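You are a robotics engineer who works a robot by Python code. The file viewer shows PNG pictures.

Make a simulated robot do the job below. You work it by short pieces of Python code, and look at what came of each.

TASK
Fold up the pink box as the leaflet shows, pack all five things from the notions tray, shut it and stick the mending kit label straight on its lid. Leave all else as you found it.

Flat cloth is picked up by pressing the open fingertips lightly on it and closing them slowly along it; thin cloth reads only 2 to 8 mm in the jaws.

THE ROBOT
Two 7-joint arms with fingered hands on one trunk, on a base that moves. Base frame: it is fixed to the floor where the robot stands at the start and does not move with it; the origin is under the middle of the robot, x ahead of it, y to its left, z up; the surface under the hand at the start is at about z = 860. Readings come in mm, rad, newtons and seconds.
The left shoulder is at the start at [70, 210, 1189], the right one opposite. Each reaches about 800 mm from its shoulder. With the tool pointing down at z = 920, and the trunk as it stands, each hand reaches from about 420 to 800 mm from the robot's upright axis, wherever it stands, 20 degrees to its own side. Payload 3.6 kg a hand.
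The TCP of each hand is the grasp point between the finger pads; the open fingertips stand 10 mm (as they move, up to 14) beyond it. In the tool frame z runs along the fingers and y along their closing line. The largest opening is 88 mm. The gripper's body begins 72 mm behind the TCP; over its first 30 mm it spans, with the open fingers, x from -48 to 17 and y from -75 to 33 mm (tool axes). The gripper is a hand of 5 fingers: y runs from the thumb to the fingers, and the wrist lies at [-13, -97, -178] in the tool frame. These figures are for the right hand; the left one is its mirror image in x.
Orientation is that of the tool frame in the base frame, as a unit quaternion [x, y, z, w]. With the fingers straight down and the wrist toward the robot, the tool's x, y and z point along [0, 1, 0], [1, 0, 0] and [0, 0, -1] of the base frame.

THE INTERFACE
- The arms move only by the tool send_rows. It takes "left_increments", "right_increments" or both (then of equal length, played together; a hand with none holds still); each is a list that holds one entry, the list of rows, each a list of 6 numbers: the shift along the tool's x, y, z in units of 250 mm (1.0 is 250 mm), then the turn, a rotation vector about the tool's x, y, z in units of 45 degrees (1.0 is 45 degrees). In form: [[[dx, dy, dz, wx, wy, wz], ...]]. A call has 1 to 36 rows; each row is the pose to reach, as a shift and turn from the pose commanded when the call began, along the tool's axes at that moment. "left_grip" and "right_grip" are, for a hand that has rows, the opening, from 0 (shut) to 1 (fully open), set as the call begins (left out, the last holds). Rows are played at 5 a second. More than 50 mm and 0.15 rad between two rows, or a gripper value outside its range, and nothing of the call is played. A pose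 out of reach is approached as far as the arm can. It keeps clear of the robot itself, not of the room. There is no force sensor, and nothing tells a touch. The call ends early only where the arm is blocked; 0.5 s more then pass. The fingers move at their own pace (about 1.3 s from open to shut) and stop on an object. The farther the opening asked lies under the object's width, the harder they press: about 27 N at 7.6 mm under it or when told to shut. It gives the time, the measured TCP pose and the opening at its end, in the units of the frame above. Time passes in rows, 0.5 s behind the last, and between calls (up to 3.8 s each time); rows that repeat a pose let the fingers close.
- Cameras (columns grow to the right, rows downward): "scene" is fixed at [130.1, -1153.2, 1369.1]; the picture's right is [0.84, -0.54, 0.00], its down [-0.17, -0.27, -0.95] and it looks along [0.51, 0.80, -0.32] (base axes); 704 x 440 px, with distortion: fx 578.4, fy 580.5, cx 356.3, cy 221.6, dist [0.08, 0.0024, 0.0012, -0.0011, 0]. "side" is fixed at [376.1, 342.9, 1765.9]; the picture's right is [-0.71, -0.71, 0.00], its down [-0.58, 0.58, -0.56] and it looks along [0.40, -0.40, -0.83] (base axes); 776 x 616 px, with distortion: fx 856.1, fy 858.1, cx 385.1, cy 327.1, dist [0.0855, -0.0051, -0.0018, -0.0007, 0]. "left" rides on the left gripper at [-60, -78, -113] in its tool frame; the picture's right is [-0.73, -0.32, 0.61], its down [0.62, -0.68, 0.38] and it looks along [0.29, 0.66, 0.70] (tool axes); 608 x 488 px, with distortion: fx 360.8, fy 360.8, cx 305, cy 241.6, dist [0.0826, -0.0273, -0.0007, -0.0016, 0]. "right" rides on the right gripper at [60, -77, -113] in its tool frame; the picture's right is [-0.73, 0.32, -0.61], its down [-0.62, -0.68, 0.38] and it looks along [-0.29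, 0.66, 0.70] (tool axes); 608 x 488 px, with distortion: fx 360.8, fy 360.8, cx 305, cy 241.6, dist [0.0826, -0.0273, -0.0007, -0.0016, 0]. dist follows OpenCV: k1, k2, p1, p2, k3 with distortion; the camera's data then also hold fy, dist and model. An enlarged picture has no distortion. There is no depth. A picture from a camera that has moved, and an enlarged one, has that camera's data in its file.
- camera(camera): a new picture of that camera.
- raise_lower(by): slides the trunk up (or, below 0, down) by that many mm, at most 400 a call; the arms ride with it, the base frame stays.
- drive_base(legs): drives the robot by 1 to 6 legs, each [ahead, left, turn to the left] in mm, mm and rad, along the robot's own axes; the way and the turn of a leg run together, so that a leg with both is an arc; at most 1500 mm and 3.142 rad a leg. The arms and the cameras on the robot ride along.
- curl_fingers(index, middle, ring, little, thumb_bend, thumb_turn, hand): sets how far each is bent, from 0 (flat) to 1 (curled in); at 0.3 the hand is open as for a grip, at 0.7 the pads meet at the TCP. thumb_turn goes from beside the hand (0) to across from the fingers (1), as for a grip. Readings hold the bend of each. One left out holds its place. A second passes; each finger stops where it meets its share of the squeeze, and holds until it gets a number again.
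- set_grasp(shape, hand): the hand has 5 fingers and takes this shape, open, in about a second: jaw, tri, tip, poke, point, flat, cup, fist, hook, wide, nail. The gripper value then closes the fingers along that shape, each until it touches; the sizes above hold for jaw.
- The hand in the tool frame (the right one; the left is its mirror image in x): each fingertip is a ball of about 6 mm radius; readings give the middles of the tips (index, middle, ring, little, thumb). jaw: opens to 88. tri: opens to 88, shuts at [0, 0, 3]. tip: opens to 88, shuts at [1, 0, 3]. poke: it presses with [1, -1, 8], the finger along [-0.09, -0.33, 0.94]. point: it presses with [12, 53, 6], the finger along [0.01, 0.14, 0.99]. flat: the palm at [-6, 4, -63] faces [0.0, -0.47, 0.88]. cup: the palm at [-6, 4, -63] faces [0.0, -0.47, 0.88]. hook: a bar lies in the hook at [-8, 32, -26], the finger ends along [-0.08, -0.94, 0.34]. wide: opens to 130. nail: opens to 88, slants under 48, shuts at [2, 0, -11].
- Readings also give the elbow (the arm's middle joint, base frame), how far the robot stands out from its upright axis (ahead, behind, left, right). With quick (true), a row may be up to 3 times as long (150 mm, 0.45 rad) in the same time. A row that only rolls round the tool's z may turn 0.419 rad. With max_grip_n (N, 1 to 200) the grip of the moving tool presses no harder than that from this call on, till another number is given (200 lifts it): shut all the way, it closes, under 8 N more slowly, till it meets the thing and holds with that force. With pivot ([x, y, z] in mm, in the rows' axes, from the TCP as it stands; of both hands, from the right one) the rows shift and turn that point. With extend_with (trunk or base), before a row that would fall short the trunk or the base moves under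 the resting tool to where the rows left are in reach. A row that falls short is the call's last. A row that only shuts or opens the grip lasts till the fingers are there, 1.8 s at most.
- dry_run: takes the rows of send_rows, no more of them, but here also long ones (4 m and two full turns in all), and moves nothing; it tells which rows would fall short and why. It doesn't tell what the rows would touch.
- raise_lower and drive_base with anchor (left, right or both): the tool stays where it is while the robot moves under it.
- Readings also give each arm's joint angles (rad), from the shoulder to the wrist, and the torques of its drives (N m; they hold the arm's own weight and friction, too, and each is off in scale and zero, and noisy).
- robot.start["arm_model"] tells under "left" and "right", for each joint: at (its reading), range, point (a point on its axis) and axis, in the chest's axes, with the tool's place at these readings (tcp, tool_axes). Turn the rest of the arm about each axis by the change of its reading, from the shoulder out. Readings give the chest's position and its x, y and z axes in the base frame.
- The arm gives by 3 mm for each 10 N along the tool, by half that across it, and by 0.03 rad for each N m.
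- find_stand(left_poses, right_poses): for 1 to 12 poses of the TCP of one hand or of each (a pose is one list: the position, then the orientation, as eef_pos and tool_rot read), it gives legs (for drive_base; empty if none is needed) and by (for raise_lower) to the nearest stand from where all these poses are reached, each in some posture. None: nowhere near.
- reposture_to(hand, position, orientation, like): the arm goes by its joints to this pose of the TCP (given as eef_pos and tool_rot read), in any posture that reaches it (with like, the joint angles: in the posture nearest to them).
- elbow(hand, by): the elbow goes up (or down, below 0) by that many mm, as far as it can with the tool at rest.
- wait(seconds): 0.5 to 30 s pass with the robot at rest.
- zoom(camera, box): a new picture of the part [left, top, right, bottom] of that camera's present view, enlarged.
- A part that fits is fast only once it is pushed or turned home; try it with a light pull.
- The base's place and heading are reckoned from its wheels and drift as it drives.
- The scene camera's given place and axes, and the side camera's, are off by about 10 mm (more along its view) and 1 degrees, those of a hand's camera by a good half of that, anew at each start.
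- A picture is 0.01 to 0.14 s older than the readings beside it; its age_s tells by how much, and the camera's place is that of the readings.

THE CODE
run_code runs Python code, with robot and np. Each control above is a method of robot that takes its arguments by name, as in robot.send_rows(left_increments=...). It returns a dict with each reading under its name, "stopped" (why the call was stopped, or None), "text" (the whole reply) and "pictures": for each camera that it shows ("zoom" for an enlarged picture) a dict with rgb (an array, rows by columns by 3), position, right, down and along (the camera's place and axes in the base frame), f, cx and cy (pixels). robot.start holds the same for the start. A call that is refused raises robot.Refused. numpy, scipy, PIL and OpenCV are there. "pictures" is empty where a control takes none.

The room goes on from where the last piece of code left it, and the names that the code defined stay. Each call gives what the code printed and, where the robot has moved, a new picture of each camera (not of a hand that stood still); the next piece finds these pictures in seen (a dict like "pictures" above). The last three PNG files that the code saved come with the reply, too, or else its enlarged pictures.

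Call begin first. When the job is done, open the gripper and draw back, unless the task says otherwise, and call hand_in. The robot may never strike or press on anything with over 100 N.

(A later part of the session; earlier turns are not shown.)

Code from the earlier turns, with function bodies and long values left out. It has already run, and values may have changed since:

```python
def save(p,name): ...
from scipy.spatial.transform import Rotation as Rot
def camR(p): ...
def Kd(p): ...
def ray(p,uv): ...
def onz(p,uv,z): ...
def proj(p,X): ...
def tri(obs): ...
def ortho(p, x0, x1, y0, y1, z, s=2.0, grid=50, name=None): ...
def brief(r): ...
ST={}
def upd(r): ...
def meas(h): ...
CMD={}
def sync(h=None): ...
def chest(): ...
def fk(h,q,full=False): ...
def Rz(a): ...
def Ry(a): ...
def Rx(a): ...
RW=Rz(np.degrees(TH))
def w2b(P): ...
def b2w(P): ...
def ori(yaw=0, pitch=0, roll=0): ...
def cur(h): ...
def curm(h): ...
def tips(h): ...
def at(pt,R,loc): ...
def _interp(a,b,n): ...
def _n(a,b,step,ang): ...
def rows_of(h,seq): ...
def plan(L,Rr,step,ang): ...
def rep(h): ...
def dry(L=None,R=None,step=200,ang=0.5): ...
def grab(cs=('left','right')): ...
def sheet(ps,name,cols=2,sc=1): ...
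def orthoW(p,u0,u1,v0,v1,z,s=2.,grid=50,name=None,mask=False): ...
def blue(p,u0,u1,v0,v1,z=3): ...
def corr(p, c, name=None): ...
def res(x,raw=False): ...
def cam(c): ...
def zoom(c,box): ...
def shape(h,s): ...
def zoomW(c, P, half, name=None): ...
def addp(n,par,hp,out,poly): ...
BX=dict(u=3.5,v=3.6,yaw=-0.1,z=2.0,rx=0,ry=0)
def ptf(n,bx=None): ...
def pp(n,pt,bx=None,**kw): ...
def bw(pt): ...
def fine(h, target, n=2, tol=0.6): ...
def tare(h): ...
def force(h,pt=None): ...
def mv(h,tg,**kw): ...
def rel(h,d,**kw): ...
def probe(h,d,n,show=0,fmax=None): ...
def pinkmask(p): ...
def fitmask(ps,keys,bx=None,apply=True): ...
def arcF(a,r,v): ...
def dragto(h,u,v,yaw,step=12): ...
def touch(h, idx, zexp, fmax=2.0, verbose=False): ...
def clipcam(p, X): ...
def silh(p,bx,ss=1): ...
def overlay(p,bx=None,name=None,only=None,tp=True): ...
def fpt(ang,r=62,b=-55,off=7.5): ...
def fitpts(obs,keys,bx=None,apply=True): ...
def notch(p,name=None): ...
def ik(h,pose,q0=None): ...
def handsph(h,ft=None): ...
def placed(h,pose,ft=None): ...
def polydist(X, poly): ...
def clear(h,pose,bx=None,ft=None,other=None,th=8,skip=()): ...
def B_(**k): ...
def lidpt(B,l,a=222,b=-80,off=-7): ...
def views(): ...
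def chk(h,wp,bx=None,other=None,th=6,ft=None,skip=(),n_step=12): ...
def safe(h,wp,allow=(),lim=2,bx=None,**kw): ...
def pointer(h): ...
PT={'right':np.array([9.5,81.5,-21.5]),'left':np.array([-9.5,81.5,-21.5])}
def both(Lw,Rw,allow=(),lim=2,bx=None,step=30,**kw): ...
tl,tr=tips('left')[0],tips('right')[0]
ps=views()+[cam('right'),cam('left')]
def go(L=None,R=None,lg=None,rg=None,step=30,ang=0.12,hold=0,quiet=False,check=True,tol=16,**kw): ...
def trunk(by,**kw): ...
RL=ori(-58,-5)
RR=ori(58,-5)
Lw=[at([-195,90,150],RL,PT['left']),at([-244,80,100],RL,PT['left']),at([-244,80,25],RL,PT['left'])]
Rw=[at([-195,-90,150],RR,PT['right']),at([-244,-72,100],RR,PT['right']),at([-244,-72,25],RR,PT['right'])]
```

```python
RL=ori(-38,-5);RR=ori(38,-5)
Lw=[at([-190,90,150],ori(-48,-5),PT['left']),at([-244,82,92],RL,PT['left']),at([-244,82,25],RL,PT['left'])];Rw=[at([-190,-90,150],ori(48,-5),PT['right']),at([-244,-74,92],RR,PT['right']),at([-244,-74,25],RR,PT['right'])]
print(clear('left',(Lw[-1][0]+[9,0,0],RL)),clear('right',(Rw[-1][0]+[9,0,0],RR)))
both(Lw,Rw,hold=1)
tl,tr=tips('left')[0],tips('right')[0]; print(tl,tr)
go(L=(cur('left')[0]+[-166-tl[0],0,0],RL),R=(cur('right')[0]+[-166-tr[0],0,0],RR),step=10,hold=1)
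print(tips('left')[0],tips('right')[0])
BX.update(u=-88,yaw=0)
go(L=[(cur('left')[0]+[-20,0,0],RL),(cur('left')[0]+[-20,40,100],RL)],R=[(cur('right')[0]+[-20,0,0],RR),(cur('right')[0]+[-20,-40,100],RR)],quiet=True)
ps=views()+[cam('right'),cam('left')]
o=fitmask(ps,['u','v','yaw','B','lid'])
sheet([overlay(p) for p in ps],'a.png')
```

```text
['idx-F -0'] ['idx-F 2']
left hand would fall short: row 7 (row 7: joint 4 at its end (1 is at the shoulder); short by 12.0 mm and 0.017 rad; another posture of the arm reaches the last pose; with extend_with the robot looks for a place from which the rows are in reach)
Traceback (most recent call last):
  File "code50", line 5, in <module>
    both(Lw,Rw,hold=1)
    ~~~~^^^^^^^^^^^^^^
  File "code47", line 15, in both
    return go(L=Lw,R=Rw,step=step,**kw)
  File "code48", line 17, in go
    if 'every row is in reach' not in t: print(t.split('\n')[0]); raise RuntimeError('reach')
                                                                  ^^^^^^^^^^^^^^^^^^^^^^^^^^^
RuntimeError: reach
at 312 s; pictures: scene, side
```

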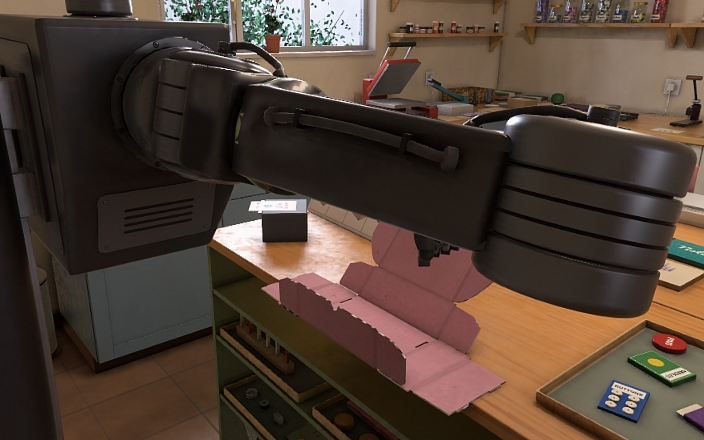

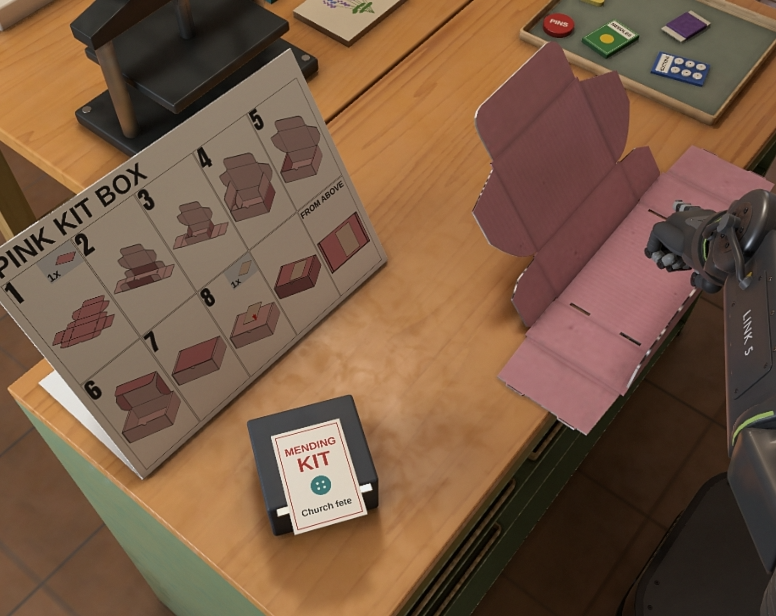

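```python
trunk(50)
both(Lw,Rw,hold=1)
tl,tr=tips('left')[0],tips('right')[0]; print(tl,tr)
go(L=(cur('left')[0]+[-166-tl[0],0,0],RL),R=(cur('right')[0]+[-166-tr[0],0,0],RR),step=10,hold=1)
print(tips('left')[0],tips('right')[0])
BX.update(u=-88,yaw=0)
go(L=[(cur('left')[0]+[-20,0,0],RL),(cur('left')[0]+[-20,40,100],RL)],R=[(cur('right')[0]+[-20,0,0],RR),(cur('right')[0]+[-20,-40,100],RR)],quiet=True)
ps=views()+[cam('right'),cam('left')]
o=fitmask(ps,['u','v','yaw','B','lid'])
sheet([overlay(p) for p in ps],'a.png')
```

```text
trunk None [200.5, -465.4, 1341.1]
left P [-305.8  140.9    9. ] err [-2.2  0.3 -1.7] rerr [ 0.   0.5 -0.2] w 68.2 q [0.87, 1.04, -1.97, 2.17, -0.01, -0.75, 1.2] elb [-396.8  440.2  361.1]
right P [-305.9 -131.7    9.5] err [-2.3  0.9 -1.2] rerr [-0.2  0.5  0.2] w 68.2 q [0.67, 0.92, -1.74, 2.16, 0.06, -0.9, 1.06] elb [-399.5 -457.1  313.1]
[-245.5   81.2   22.9] [-247.3  -72.9   22.6]
left P [-226.5  140.8    8.2] err [-2.5  0.2 -2.5] rerr [-0.1  0.5 -0.4] w 68.1 q [1.02, 0.95, -1.96, 1.98, 0.26, -0.62, 1.06] elb [-361.2  423.6  370.6]
right P [-223.2 -131.9    9.9] err [-0.9  0.7 -0.8] rerr [-0.3  0.6  0.2] w 68.3 q [0.84, 0.84, -1.72, 1.96, 0.32, -0.78, 0.93] elb [-360.2 -439.3  327.5]
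[-168.6   80.6   21.7] [-164.6  -73.    22.9]
{'u': -88.1, 'v': 7.3, 'yaw': 0.9, 'B': 47.1, 'lid': 3.0} cost 39456 -> 36160
at 320 s; pictures: scene, right, left, side, a.png
```

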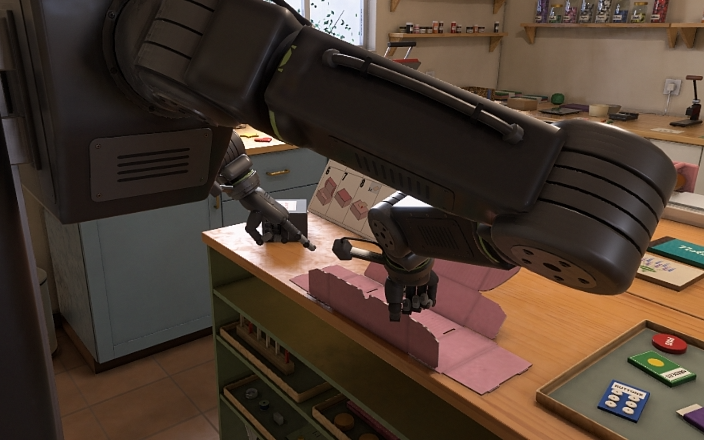

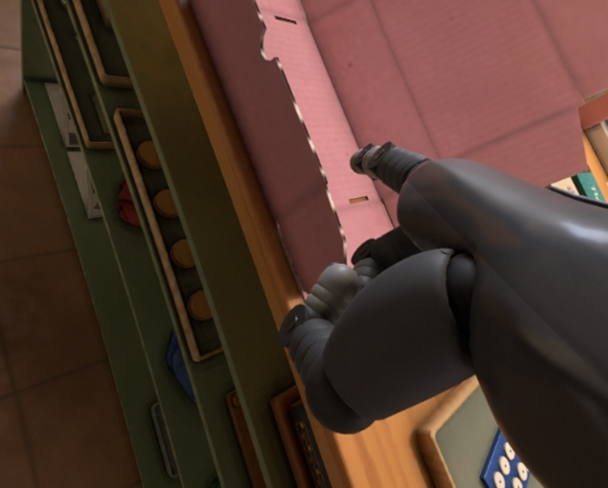

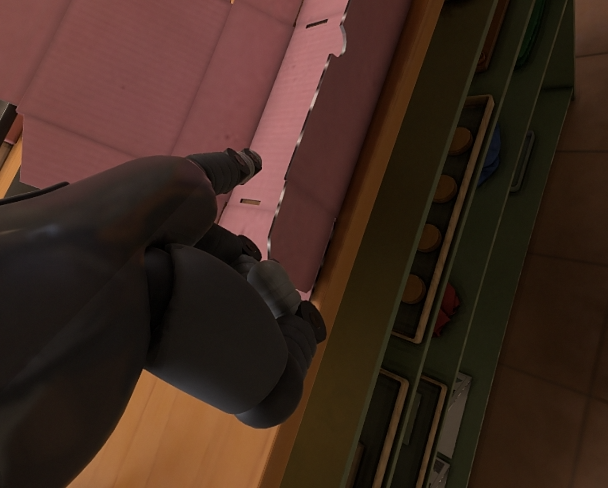

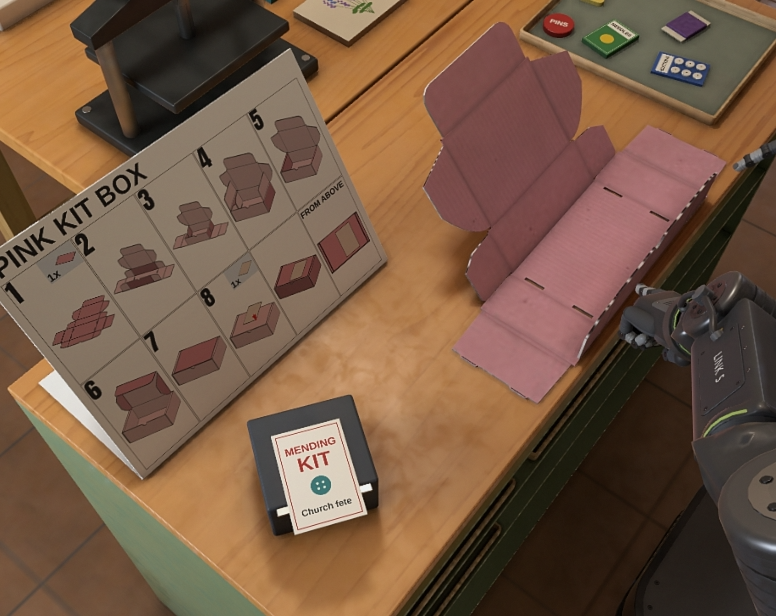

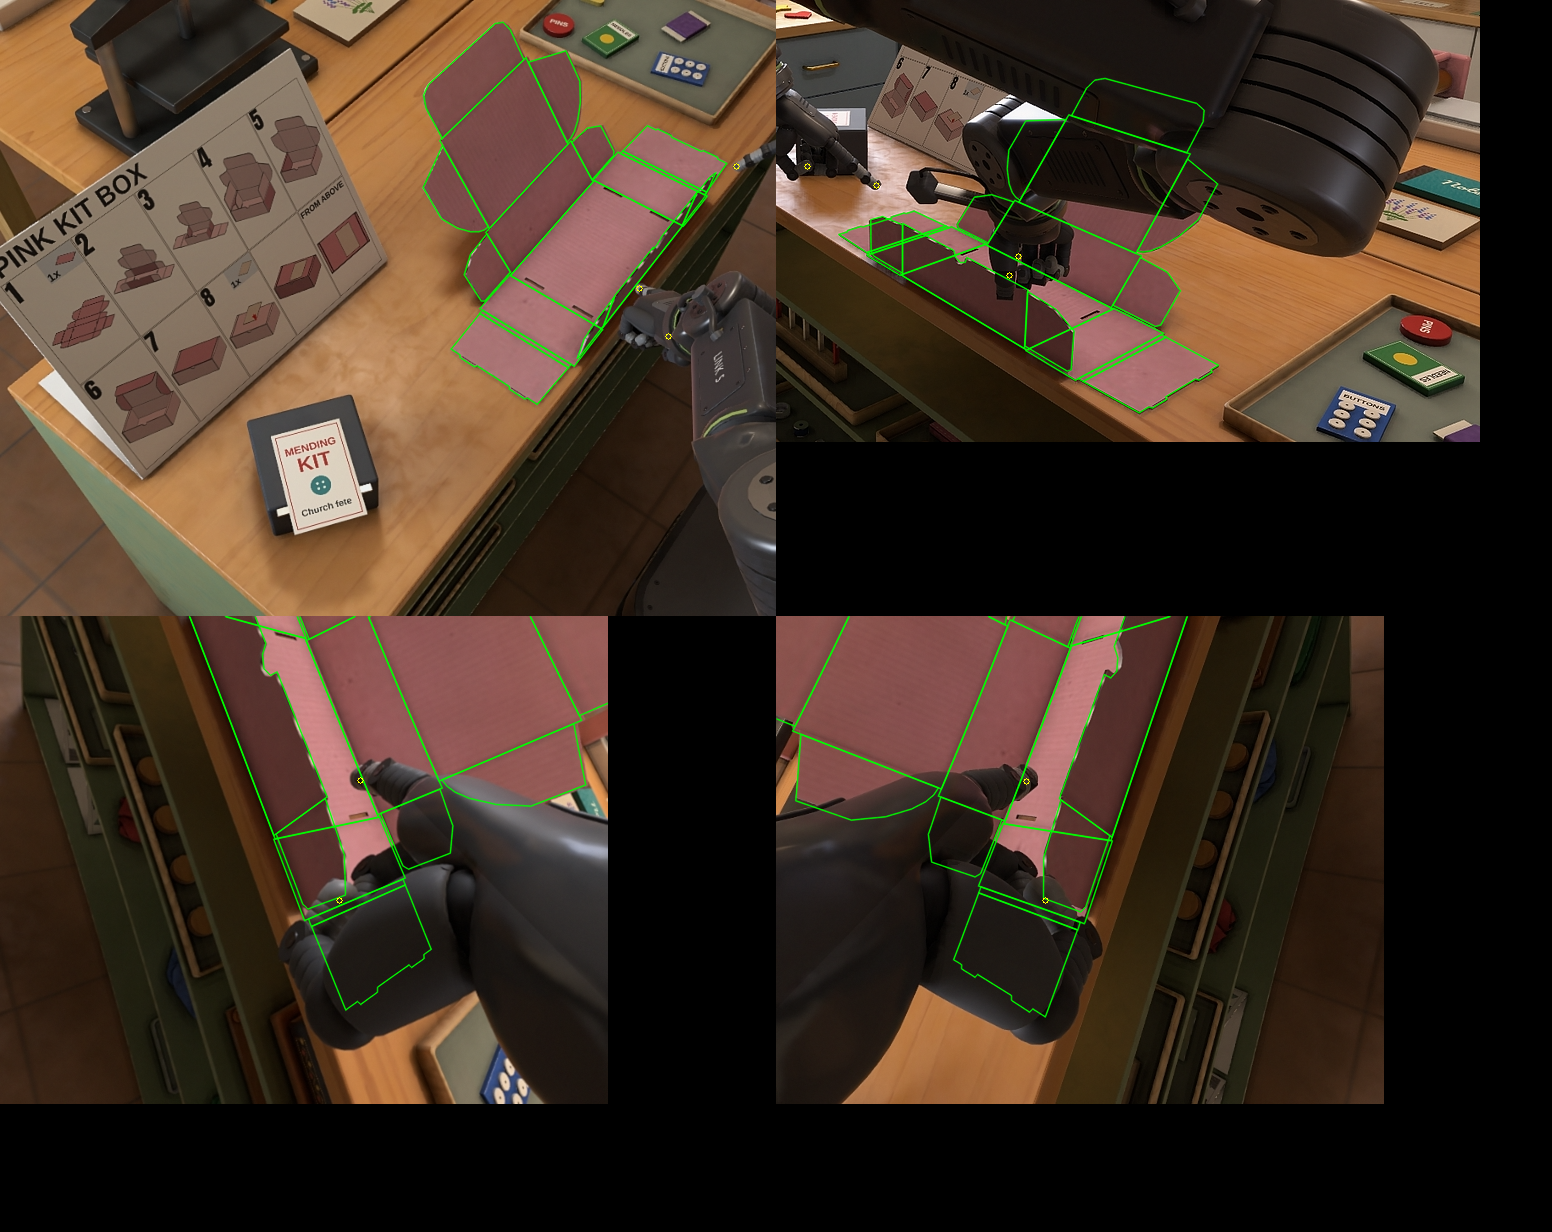

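```python
JAW={'left':np.array(robot.start['left_fingertips']),'right':np.array(robot.start['right_fingertips'])}
for yw in (-30,-45,-60):
  for a in (-15,0):
    for b in (205,212):
        pose=(bw([a,b,10]),ori(yw,0)); t=(JAW['left']@pose[1].T+pose[0]-bw([0,0,0]))@Rz(BX['yaw'])
        print(yw,a,b,t[[0,2,4],:2].round().tolist(),sum([clear('left',pose,B_(B=B,lid=15),ft=JAW['left'],th=10,skip=('iL','sL','tL')) for B in (100,115,130)],[]).__repr__().replace("'idx-table 2', 'mid-table 1', 'ring-table 3', 'thumb-table 3'",''))
```

```text
-30 -15 205 [[25.0, 175.0], [40.0, 199.0], [-59.0, 231.0]] ['idx-table 1', 'mid-table 1', 'ring-table 3', 'thumb-table 3', 'idx-table 1', 'mid-table 1', 'ring-table 3', 'thumb-table 3', 'mid-eBL 8', 'idx-table 1', 'mid-table 1', 'ring-table 3', 'thumb-table 3']
-30 -15 212 [[25.0, 182.0], [40.0, 206.0], [-59.0, 238.0]] ['idx-table 1', 'mid-table 1', 'ring-table 3', 'thumb-table 3', 'idx-table 1', 'mid-table 1', 'ring-table 3', 'thumb-table 3', 'idx-table 1', 'mid-table 1', 'ring-table 3', 'thumb-table 3']
-30 0 205 [[40.0, 175.0], [55.0, 199.0], [-44.0, 231.0]] ['idx-table 1', 'mid-table 1', 'ring-table 3', 'thumb-table 3', 'mid-eBL 7', 'idx-table 1', 'mid-table 1', 'ring-table 3', 'thumb-table 3', 'idx-eBL 3', 'mid-eBL 6', 'idx-table 1', 'mid-table 1', 'ring-table 3', 'thumb-table 3']
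-30 0 212 [[40.0, 182.0], [55.0, 206.0], [-44.0, 238.0]] ['idx-table 1', 'mid-table 1', 'ring-table 3', 'thumb-table 3', 'idx-table 1', 'mid-table 1', 'ring-table 3', 'thumb-table 3', 'idx-eBL 9', 'idx-table 1', 'mid-table 1', 'ring-table 3', 'thumb-table 3']
-45 -15 205 [[16.0, 166.0], [36.0, 185.0], [-51.0, 241.0]] ['idx-table 1', 'mid-table 1', 'ring-table 3', 'thumb-table 3', 'idx-table 1', 'mid-table 1', 'ring-table 3', 'thumb-table 3', 'mid-eBL 1', 'idx-table 1', 'mid-table 1', 'ring-table 3', 'thumb-table 3']
-45 -15 212 [[16.0, 173.0], [36.0, 192.0], [-51.0, 248.0]] ['idx-table 1', 'mid-table 1', 'ring-table 3', 'thumb-table 3', 'idx-table 1', 'mid-table 1', 'ring-table 3', 'thumb-table 3', 'mid-eBL 5', 'idx-table 1', 'mid-table 1', 'ring-table 3', 'thumb-table 3']
-45 0 205 [[31.0, 166.0], [51.0, 185.0], [-36.0, 241.0]] ['idx-table 1', 'mid-table 1', 'ring-table 3', 'thumb-table 3', 'mid-eBL -2', 'idx-table 1', 'mid-table 1', 'ring-table 3', 'thumb-table 3', 'idx-eBL 3', 'mid-eBL -6', 'idx-table 1', 'mid-table 1', 'ring-table 3', 'thumb-table 3']
-45 0 212 [[31.0, 173.0], [51.0, 192.0], [-36.0, 248.0]] ['idx-table 1', 'mid-table 1', 'ring-table 3', 'thumb-table 3', 'mid-eBL 3', 'idx-table 1', 'mid-table 1', 'ring-table 3', 'thumb-table 3', 'idx-eBL 6', 'mid-eBL 1', 'idx-table 1', 'mid-table 1', 'ring-table 3', 'thumb-table 3']
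-60 -15 205 [[5.0, 160.0], [29.0, 172.0], [-40.0, 249.0]] ['idx-table 1', 'mid-table 1', 'ring-table 3', 'thumb-table 3', 'idx-table 1', 'mid-table 1', 'ring-table 3', 'thumb-table 3', 'mid-eBL 6', 'ring-eBL 9', 'lit-eBL 5', 'idx-table 1', 'mid-table 1', 'ring-table 3', 'thumb-table 3']
-60 -15 212 [[5.0, 167.0], [29.0, 179.0], [-40.0, 256.0]] ['idx-table 1', 'mid-table 1', 'ring-table 3', 'thumb-table 3', 'idx-table 1', 'mid-table 1', 'ring-table 3', 'thumb-table 3', 'mid-eBL 9', 'idx-table 1', 'mid-table 1', 'ring-table 3', 'thumb-table 3']
-60 0 205 [[20.0, 160.0], [44.0, 172.0], [-25.0, 249.0]] ['lit-eBL 7', 'idx-table 1', 'mid-table 1', 'ring-table 3', 'thumb-table 3', 'mid-eBL 6', 'ring-eBL 9', 'lit-eBL 3', 'idx-table 1', 'mid-table 1', 'ring-table 3', 'thumb-table 3', 'idx-eBL 10', 'mid-eBL -7', 'ring-eBL 2', 'lit-eBL 4', 'idx-table 1', 'mid-table 1', 'ring-table 3', 'thumb-table 3']
-60 0 212 [[20.0, 167.0], [44.0, 179.0], [-25.0, 256.0]] ['idx-table 1', 'mid-table 1', 'ring-table 3', 'thumb-table 3', 'mid-eBL 6', 'idx-table 1', 'mid-table 1', 'ring-table 3', 'thumb-table 3', 'mid-eBL -4', 'ring-eBL 8', 'idx-table 1', 'mid-table 1', 'ring-table 3', 'thumb-table 3']
at 320 s; pictures: none, as the robot has not moved
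```

```python
PR=PT['right']
both([(bw([-20,215,120]),ori(-30,0))],[([-100,-260,130],ori(55,5))])
trunk(-130,anchor='both'); rep('left');rep('right')
upd(robot.set_grasp(shape='jaw',hand='left'))
def press(h,pose,F=22,show=0,z0=24):
    mv(h,(np.r_[pose[0][:2],z0],pose[1]),hold=2,quiet=True); tare(h)
    for k in range(9):
        rel(h,[0,0,-4 if k<3 else -3],quiet=True,hold=1); f=force(h)
        if f[2]>F-3: break
    print('press',h,f,tips(h)[[0,4]].tolist() and tips(h)[[0,4]])
press('left',(bw([-10,212,0]),ori(-30,0)),F=26)
pl=[(40,0,195,-185,62,8),(40,0,195,-130,66,12),(42,0,195,-85,70,16),(55,5,192,-80,76,20),(70,12,188,-80,84,18),(85,14,186,-80,90,12),(100,14,185,-80,92,5),(112,15,185,-80,92,0),(122,15,185,-80,92,0),(130,16,185,-80,92,0)]
q=None
for B,l,a,b,yw,pt in pl:
    w=at(lidpt(B,l,a=a,b=b),ori(yw,pt),PR); q,e=ik('right',w,q)
    print(B,lidpt(B,l,a=a,b=b),round(e,1),q,clear('right',w,B_(B=max(B,47),lid=max(l,3)),other=placed('left',curm('left'))))
```

```text
left P [-115.   224.2  119.1] err [-3.5  2.2 -0.9] rerr [-0.1  0.2 -0.1] w 68.0 q [1.4, 1.13, -1.99, 1.91, 0.83, -0.48, 0.69] elb [-375.2  456.1  448.4]
right P [-101.3 -261.1  128.1] err [-1.3 -1.1 -1.9] rerr [ 0.2  0.  -0. ] w 68.2 q [1.26, 1.12, -1.78, 1.7, 1.85, -0.44, -0.69] elb [-375.9 -493.1  430.1]
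trunk None [200.4, -465.6, 1218.1]
left P [-115.1  224.4  118.9] err [0. 0. 0.] rerr [0. 0. 0.] w 67.9 q [1.71, 1.26, -1.94, 2.09, 1.22, -0.75, 0.45] elb [-404.4  474.1  361.8]
right P [ -98.9 -260.7  126.8] err [0. 0. 0.] rerr [0. 0. 0.] w 68.3 q [1.52, 1.24, -1.71, 1.88, 1.81, -0.73, -0.46] elb [-399.4 -509.5  344.6]
press left [-1.   2.9 25.9] [[ -59.6  187.3    9.7]
 [-142.3  241.2    7.7]]
40 [  84.9 -175.    77.3] 0.0 [ 1.2  0.6 -1.4  0.8  2.2 -1.  -1.2] []
40 [  84.1 -120.    77.3] 0.0 [ 1.2  0.5 -1.4  0.7  2.2 -1.  -1.3] []
42 [ 80.7 -75.1  80.8] 0.0 [ 1.2  0.4 -1.3  0.6  2.2 -1.  -1.4] ['idx-lid 3', 'idx-dR -7', 'mid-dR 2', 'palm-dR -10']
55 [ 55.1 -70.5 101.3] 0.0 [ 1.2  0.4 -1.3  0.7  2.3 -1.1 -1.5] ['idx-lid -7', 'idx-dR -8', 'mid-dR -1', 'palm-dR -10']
70 [ 20.3 -71.  114.8] 0.0 [ 1.2  0.5 -1.3  0.8  2.3 -1.1 -1.5] ['idx-lid -3', 'idx-dR -3', 'palm-dR -1']
85 [-11.6 -71.5 118.8] 0.0 [ 1.3  0.5 -1.4  1.   2.2 -1.2 -1.4] ['idx-lid -1', 'idx-dR 3']
100 [-41.6 -72.  115.4] 0.0 [ 1.3  0.6 -1.5  1.2  2.1 -1.1 -1.2] ['idx-lid -1', 'idx-dR 6']
112 [-65.4 -72.4 107.5] 0.0 [ 1.4  0.7 -1.5  1.4  2.  -1.1 -1.1] ['idx-lid -1']
122 [-82.9 -72.6  97.5] 0.0 [ 1.3  0.7 -1.5  1.4  2.  -1.1 -1.1] ['idx-lid -1']
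130 [-96.1 -72.8  86.9] 0.0 [ 1.3  0.8 -1.5  1.5  2.  -1.  -1.1] ['idx-lid -1']
at 334 s; pictures: scene, right, left, side
```

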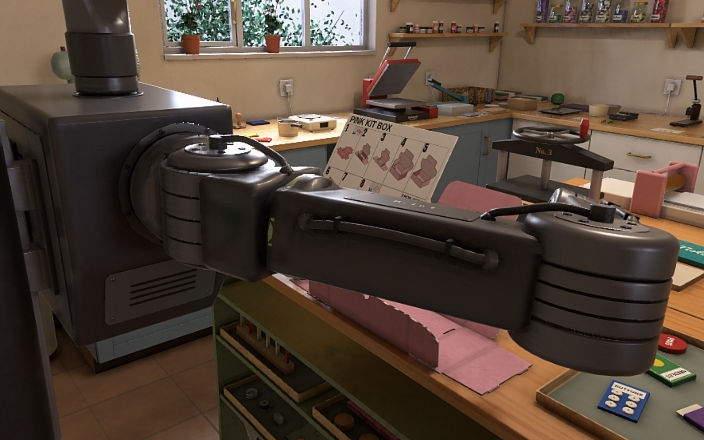

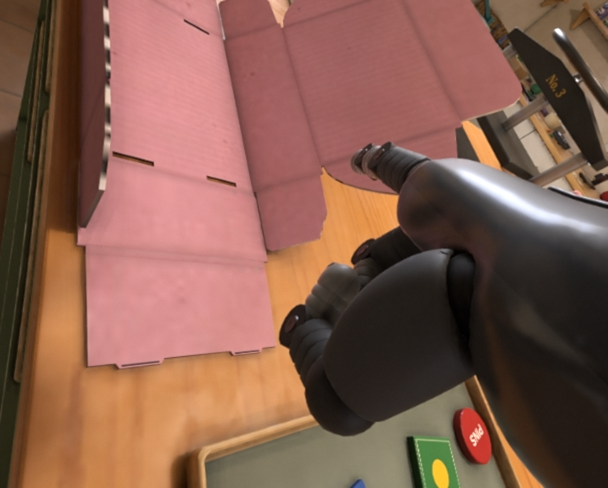

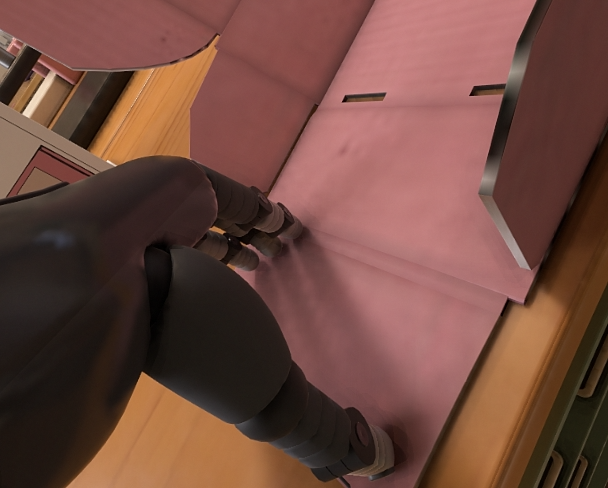

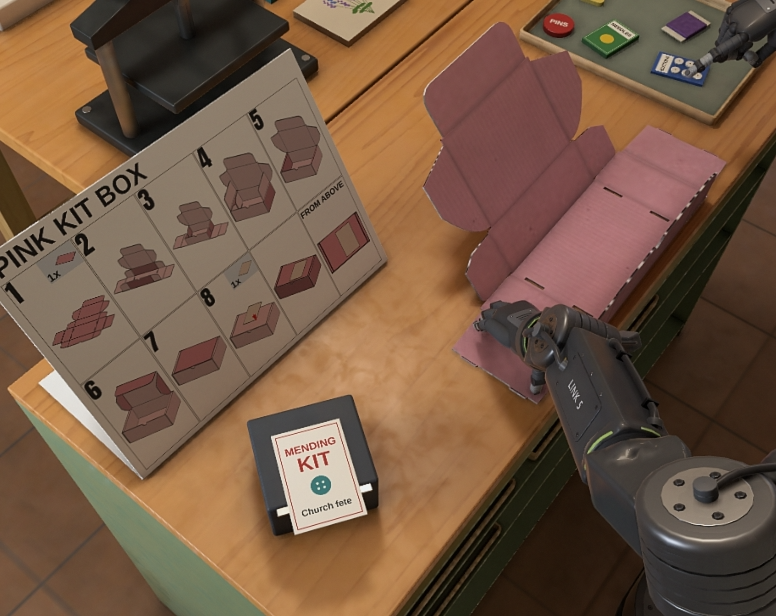

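```python
pl=[(38,0,195,-190,62,8),(37,0,192,-130,68,14),(38,0,190,-95,72,18),(55,5,190,-82,78,22),(70,12,188,-80,84,18),(85,14,186,-80,90,12),(100,14,185,-80,92,5)]
wp=[at([20,-215,120],ori(58,6),PR)]+[at(lidpt(B,l,a=a,b=b),ori(yw,pt),PR) for B,l,a,b,yw,pt in pl]
safe('right',wp[:3],step=25)
tare('right')
safe('right',wp[3:],allow=('lid','dR','-B','eBR','tuck'),step=14,hold=1); print(force('right',tips('right')[0]))
ps=views()+[cam('right'),cam('left')]
o=fitmask(ps,['u','v','yaw','B','lid'],B_(B=98,lid=14))
sheet([overlay(p) for p in ps],'a.png')
```

```text
right P [  62.7 -191.1   30.4] err [-3.9  0.9  0.8] rerr [ 0.2 -0.2  0.3] w 68.2 q [1.2, 0.46, -1.39, 0.62, 2.28, -0.99, -1.44] elb [-252.  -337.   256.3]
right P [ -29.3 -152.    87. ] err [ 0.1 -1.1  0.2] rerr [ 0.2 -0.3 -0. ] w 64.3 q [1.36, 0.65, -1.56, 1.21, 2.16, -1.09, -1.27] elb [-275.5 -392.   305.9]
[ 0.2 -1.   1.6]
{'u': -89.2, 'v': 5.7, 'yaw': 0.8, 'B': 101.9, 'lid': 5.4} cost 66877 -> 60734
at 343 s; pictures: scene, right, side, a.png
```

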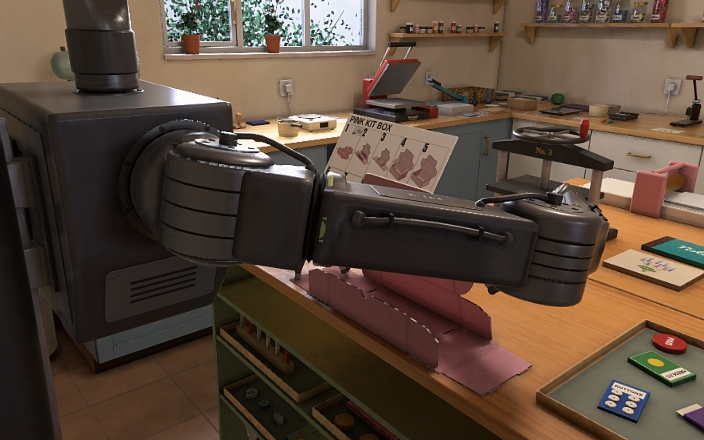

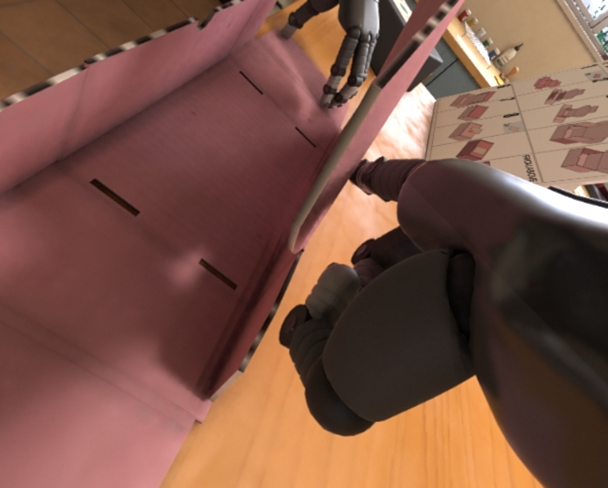

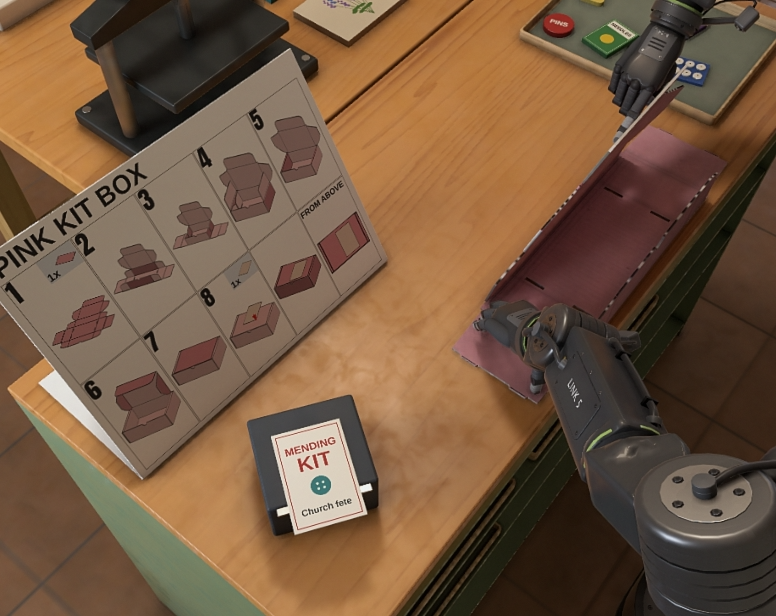

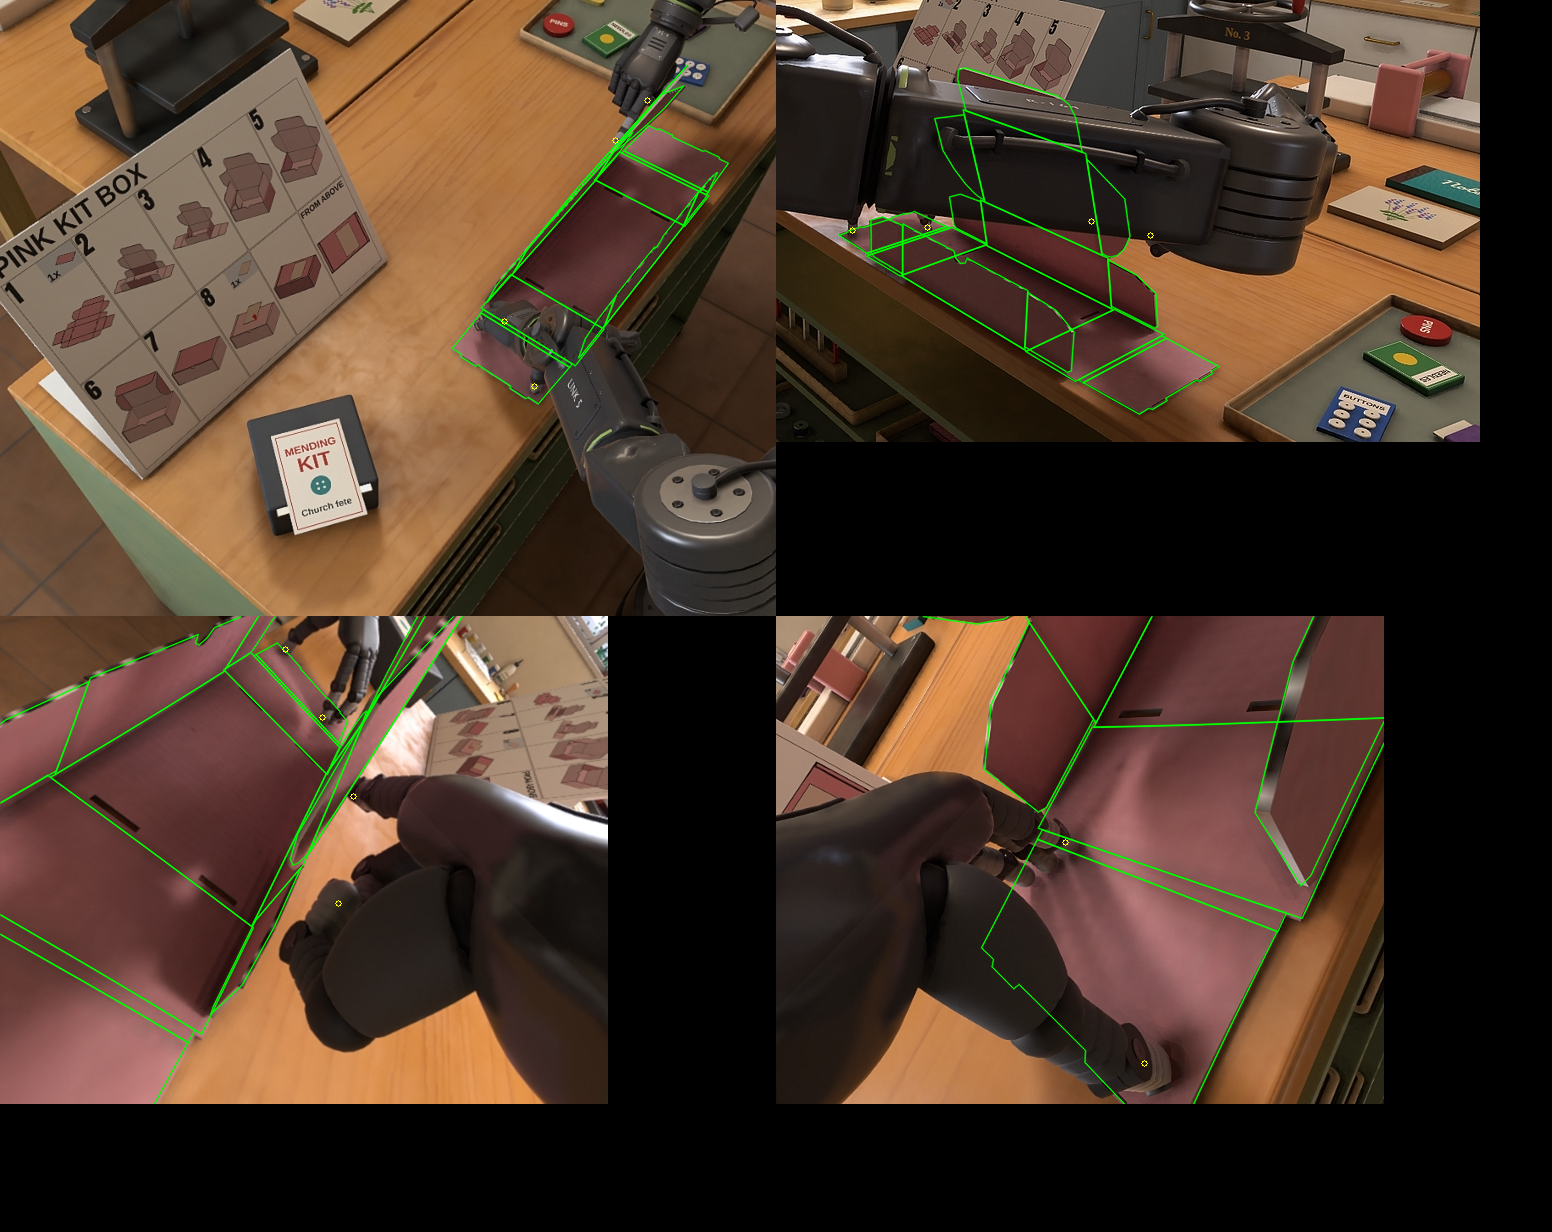

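```python
def bend_back(Bs):
    wp=[at(lidpt(B,13,a=185),ori(92,0),PR) for B in Bs]
    safe('right',wp,allow=('lid','dR','-B','eBR','tuck'),step=14,hold=1,quiet=True)
bend_back([110,118])
ps=views()+[cam('right'),cam('left')]
o=fitmask(ps,['B','lid'],B_(B=120,lid=7)); ims=[overlay(p) for p in ps[1:3]]
wp=[at(lidpt(B,l,a=185),ori(yw,pt),PR) for B,l,yw,pt in [(105,10,92,3),(90,8,90,10),(75,5,86,14),(66,3,82,14)]]
safe('right',wp,allow=('lid','dR','-B','eBR','tuck'),step=14,hold=3,quiet=True)
ps=views()+[cam('right'),cam('left')]
o=fitmask(ps,['u','v','yaw','B','lid'],B_(B=87,lid=3))
sheet(ims+[overlay(p) for p in ps],'a.png',2,0.9)
```

```text
{'B': 113.4, 'lid': 10.0} cost 69544 -> 61507
{'u': -88.3, 'v': 5.2, 'yaw': 0.7, 'B': 86.1, 'lid': 4.0} cost 70663 -> 69021
at 352 s; pictures: scene, right, side, a.png
```

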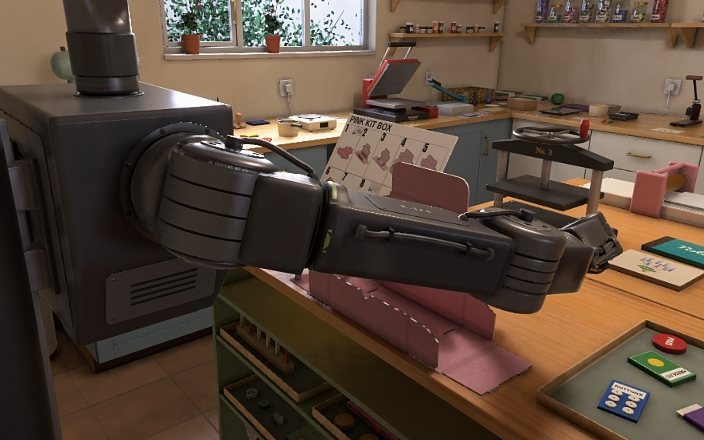

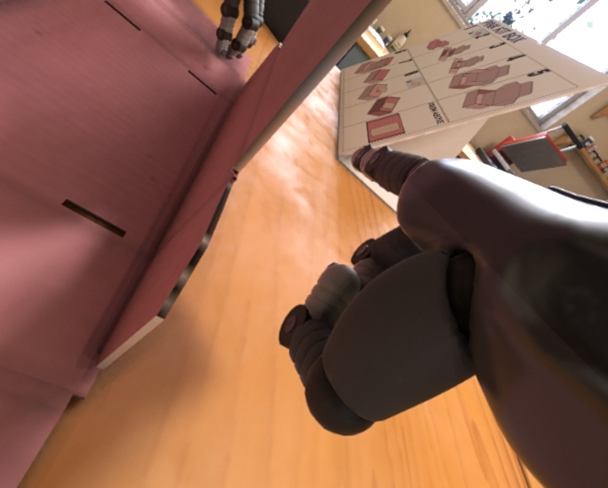

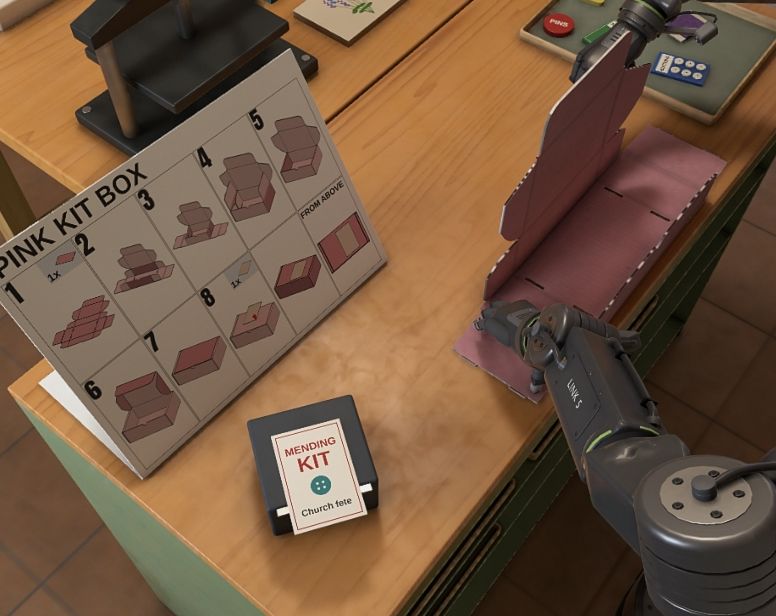

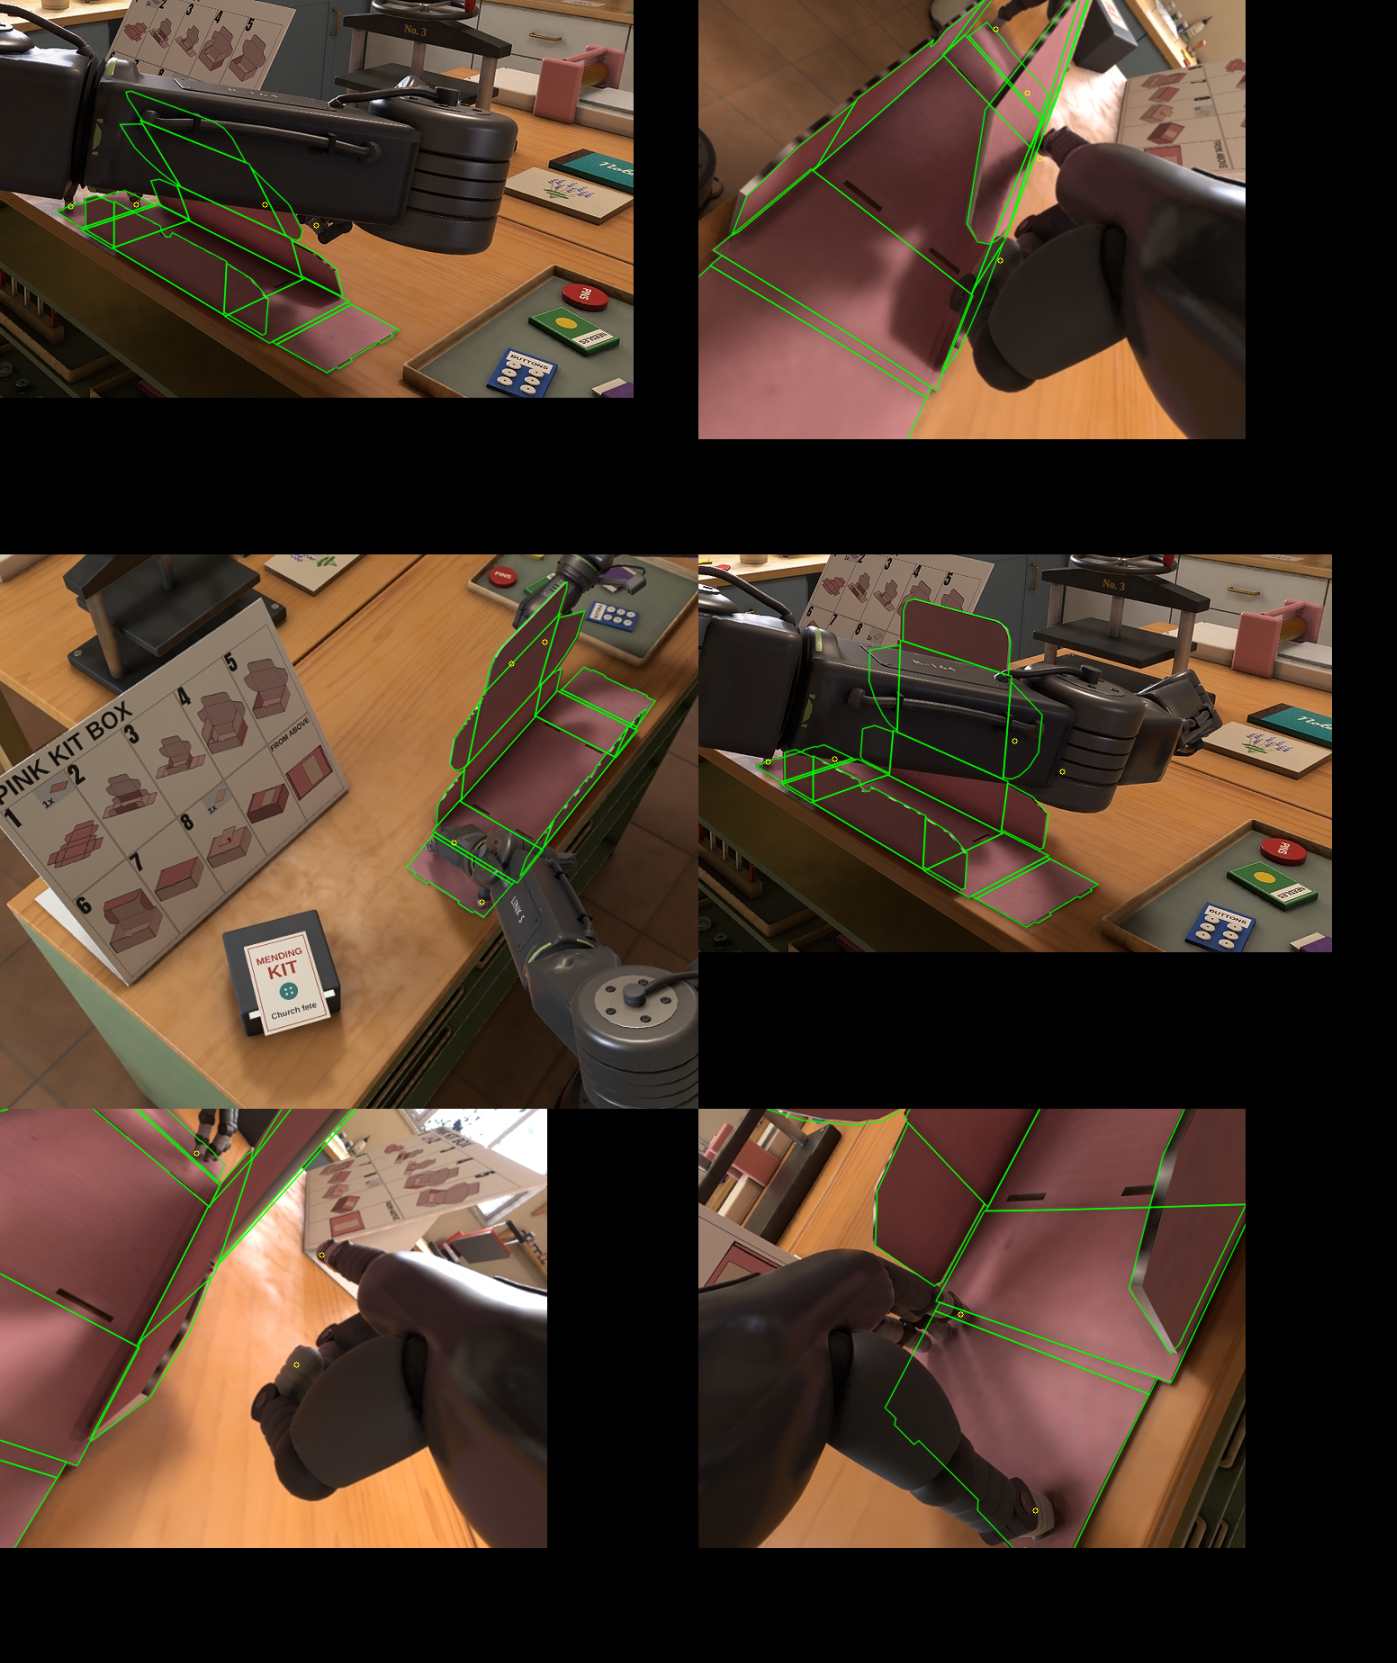

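```python
bend_back([85,100,112,120.5])
wp=[at(lidpt(B,l,a=185),ori(yw,pt),PR) for B,l,yw,pt in [(105,10,92,3),(90,8,90,10),(75,5,86,14),(68,3,82,14)]]
safe('right',wp,allow=('lid','dR','-B','eBR','tuck'),step=14,hold=3,quiet=True)
ps=views()+[cam('right'),cam('left')]
o=fitmask(ps,['u','v','yaw','B','lid'],B_(B=88,lid=4))
def earpt(n,ang,r=48,zh=34,off=7.5):
    t_=1 if n[1]=='B' else -1; s_=1 if n[2]=='L' else -1
    return pp(n,[t_*(69.5+zh),s_*(105+r),-off],**{n:ang})
RE=ori(86,10)
wp=[at(earpt('eBR',0)+[25,-20,60],ori(82,12),PR),at(earpt('eBR',0)+[15,0,0],RE,PR)]
safe('right',wp,step=25)
for a in (0,30,60,90,110,125):
    w=at(earpt('eBR',a),RE,PR); print(a,earpt('eBR',a),round(ik('right',w)[1],1),clear('right',w,B_(eBR=a)))
```

```text
{'u': -88.4, 'v': 5.5, 'yaw': 0.7, 'B': 90.3, 'lid': 3.7} cost 71923 -> 69766
right P [   7.4 -221.6    1.9] err [-2.   2.   1.2] rerr [ 0.4 -0.2  0.4] w 67.9 q [1.17, 0.5, -1.41, 0.62, 2.27, -1.23, -1.69] elb [-264.  -352.6  252.4]
0 [  -9.7 -146.6   36. ] 0.0 ['idx-eBR 0']
30 [ -34.8 -144.2   35.9] 0.0 ['idx-eBR -0']
60 [ -55.2 -129.6   35.8] 0.0 ['idx-eBR -0']
90 [ -65.7 -106.7   35.7] 0.0 ['idx-eBR -0']
110 [-65.6 -89.9  35.7] 0.0 ['idx-eBR -0']
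125 [-61.7 -77.8  35.8] 0.0 ['idx-eBR -0']
at 365 s; pictures: scene, right, side, 483_zoom.png
```

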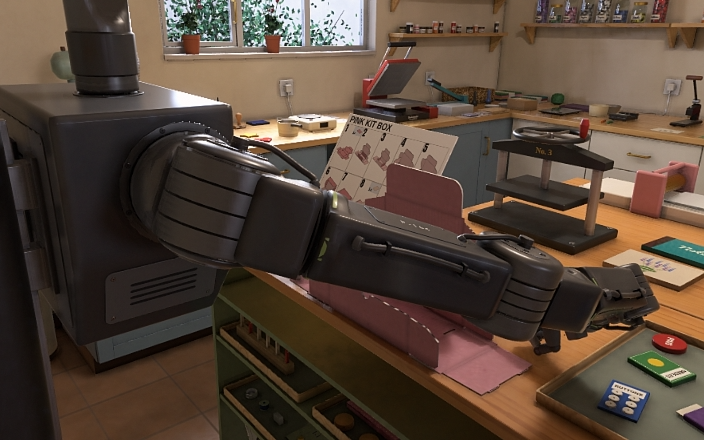

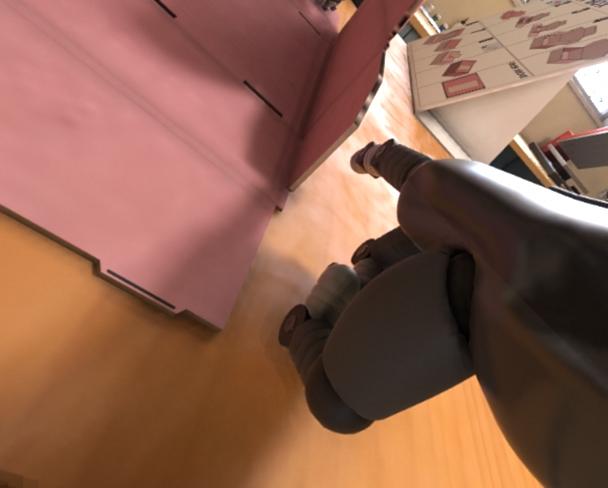

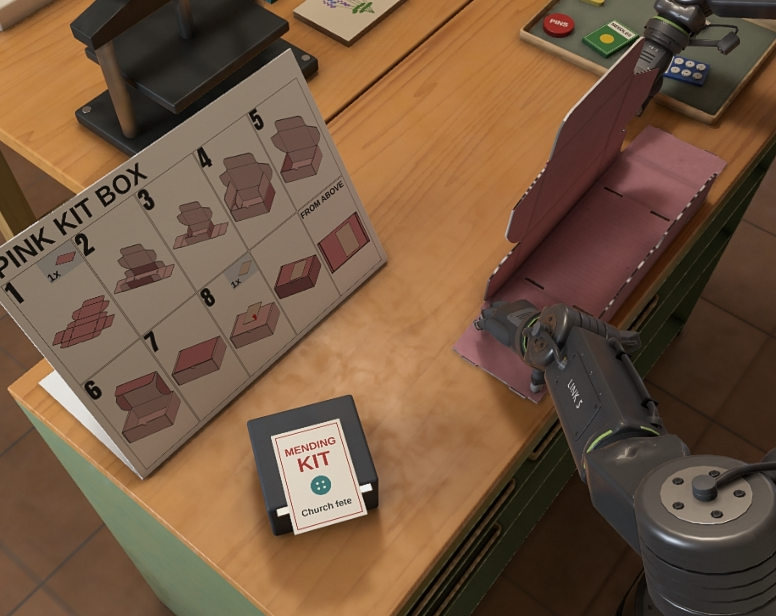

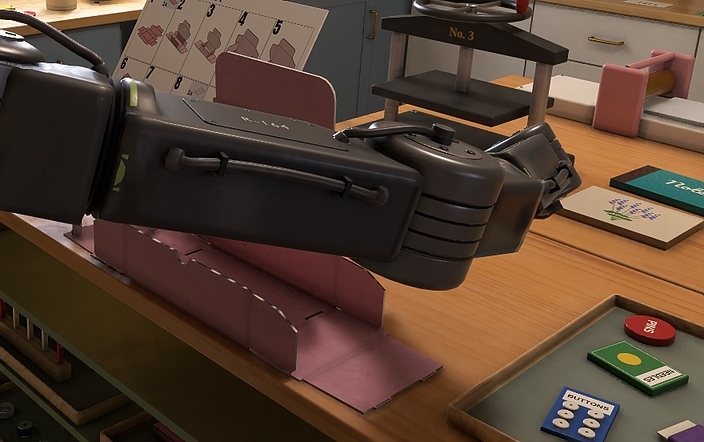

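```python
def fold_ear(h,n,R,angs,back,P=None):
    P=PT[h] if P is None else P
    safe(h,[at(earpt(n,a),R,P) for a in angs],allow=(n,),step=12,hold=1,quiet=True)
    pA=cam(h)
    safe(h,[at(earpt(n,a),R,P) for a in back],allow=(n,),step=12,hold=2,quiet=True)
    return pA
pA=fold_ear('right','eBR',RE,[0,15,30,45,60,75,90,105,120],[100,80,62])
ps=views()+[cam('right'),cam('left')]
BX['eBR']=85
sheet([overlay(pA,B_(eBR=118),only=['eBR','base'],tp=False)]+[overlay(p,only=['eBR','base','B'],tp=False) for p in [ps[2],ps[3],zoomW('side',earpt('eBR',85),90)]],'a.png')
```

```text
at 375 s; pictures: scene, right, side, a.png
```

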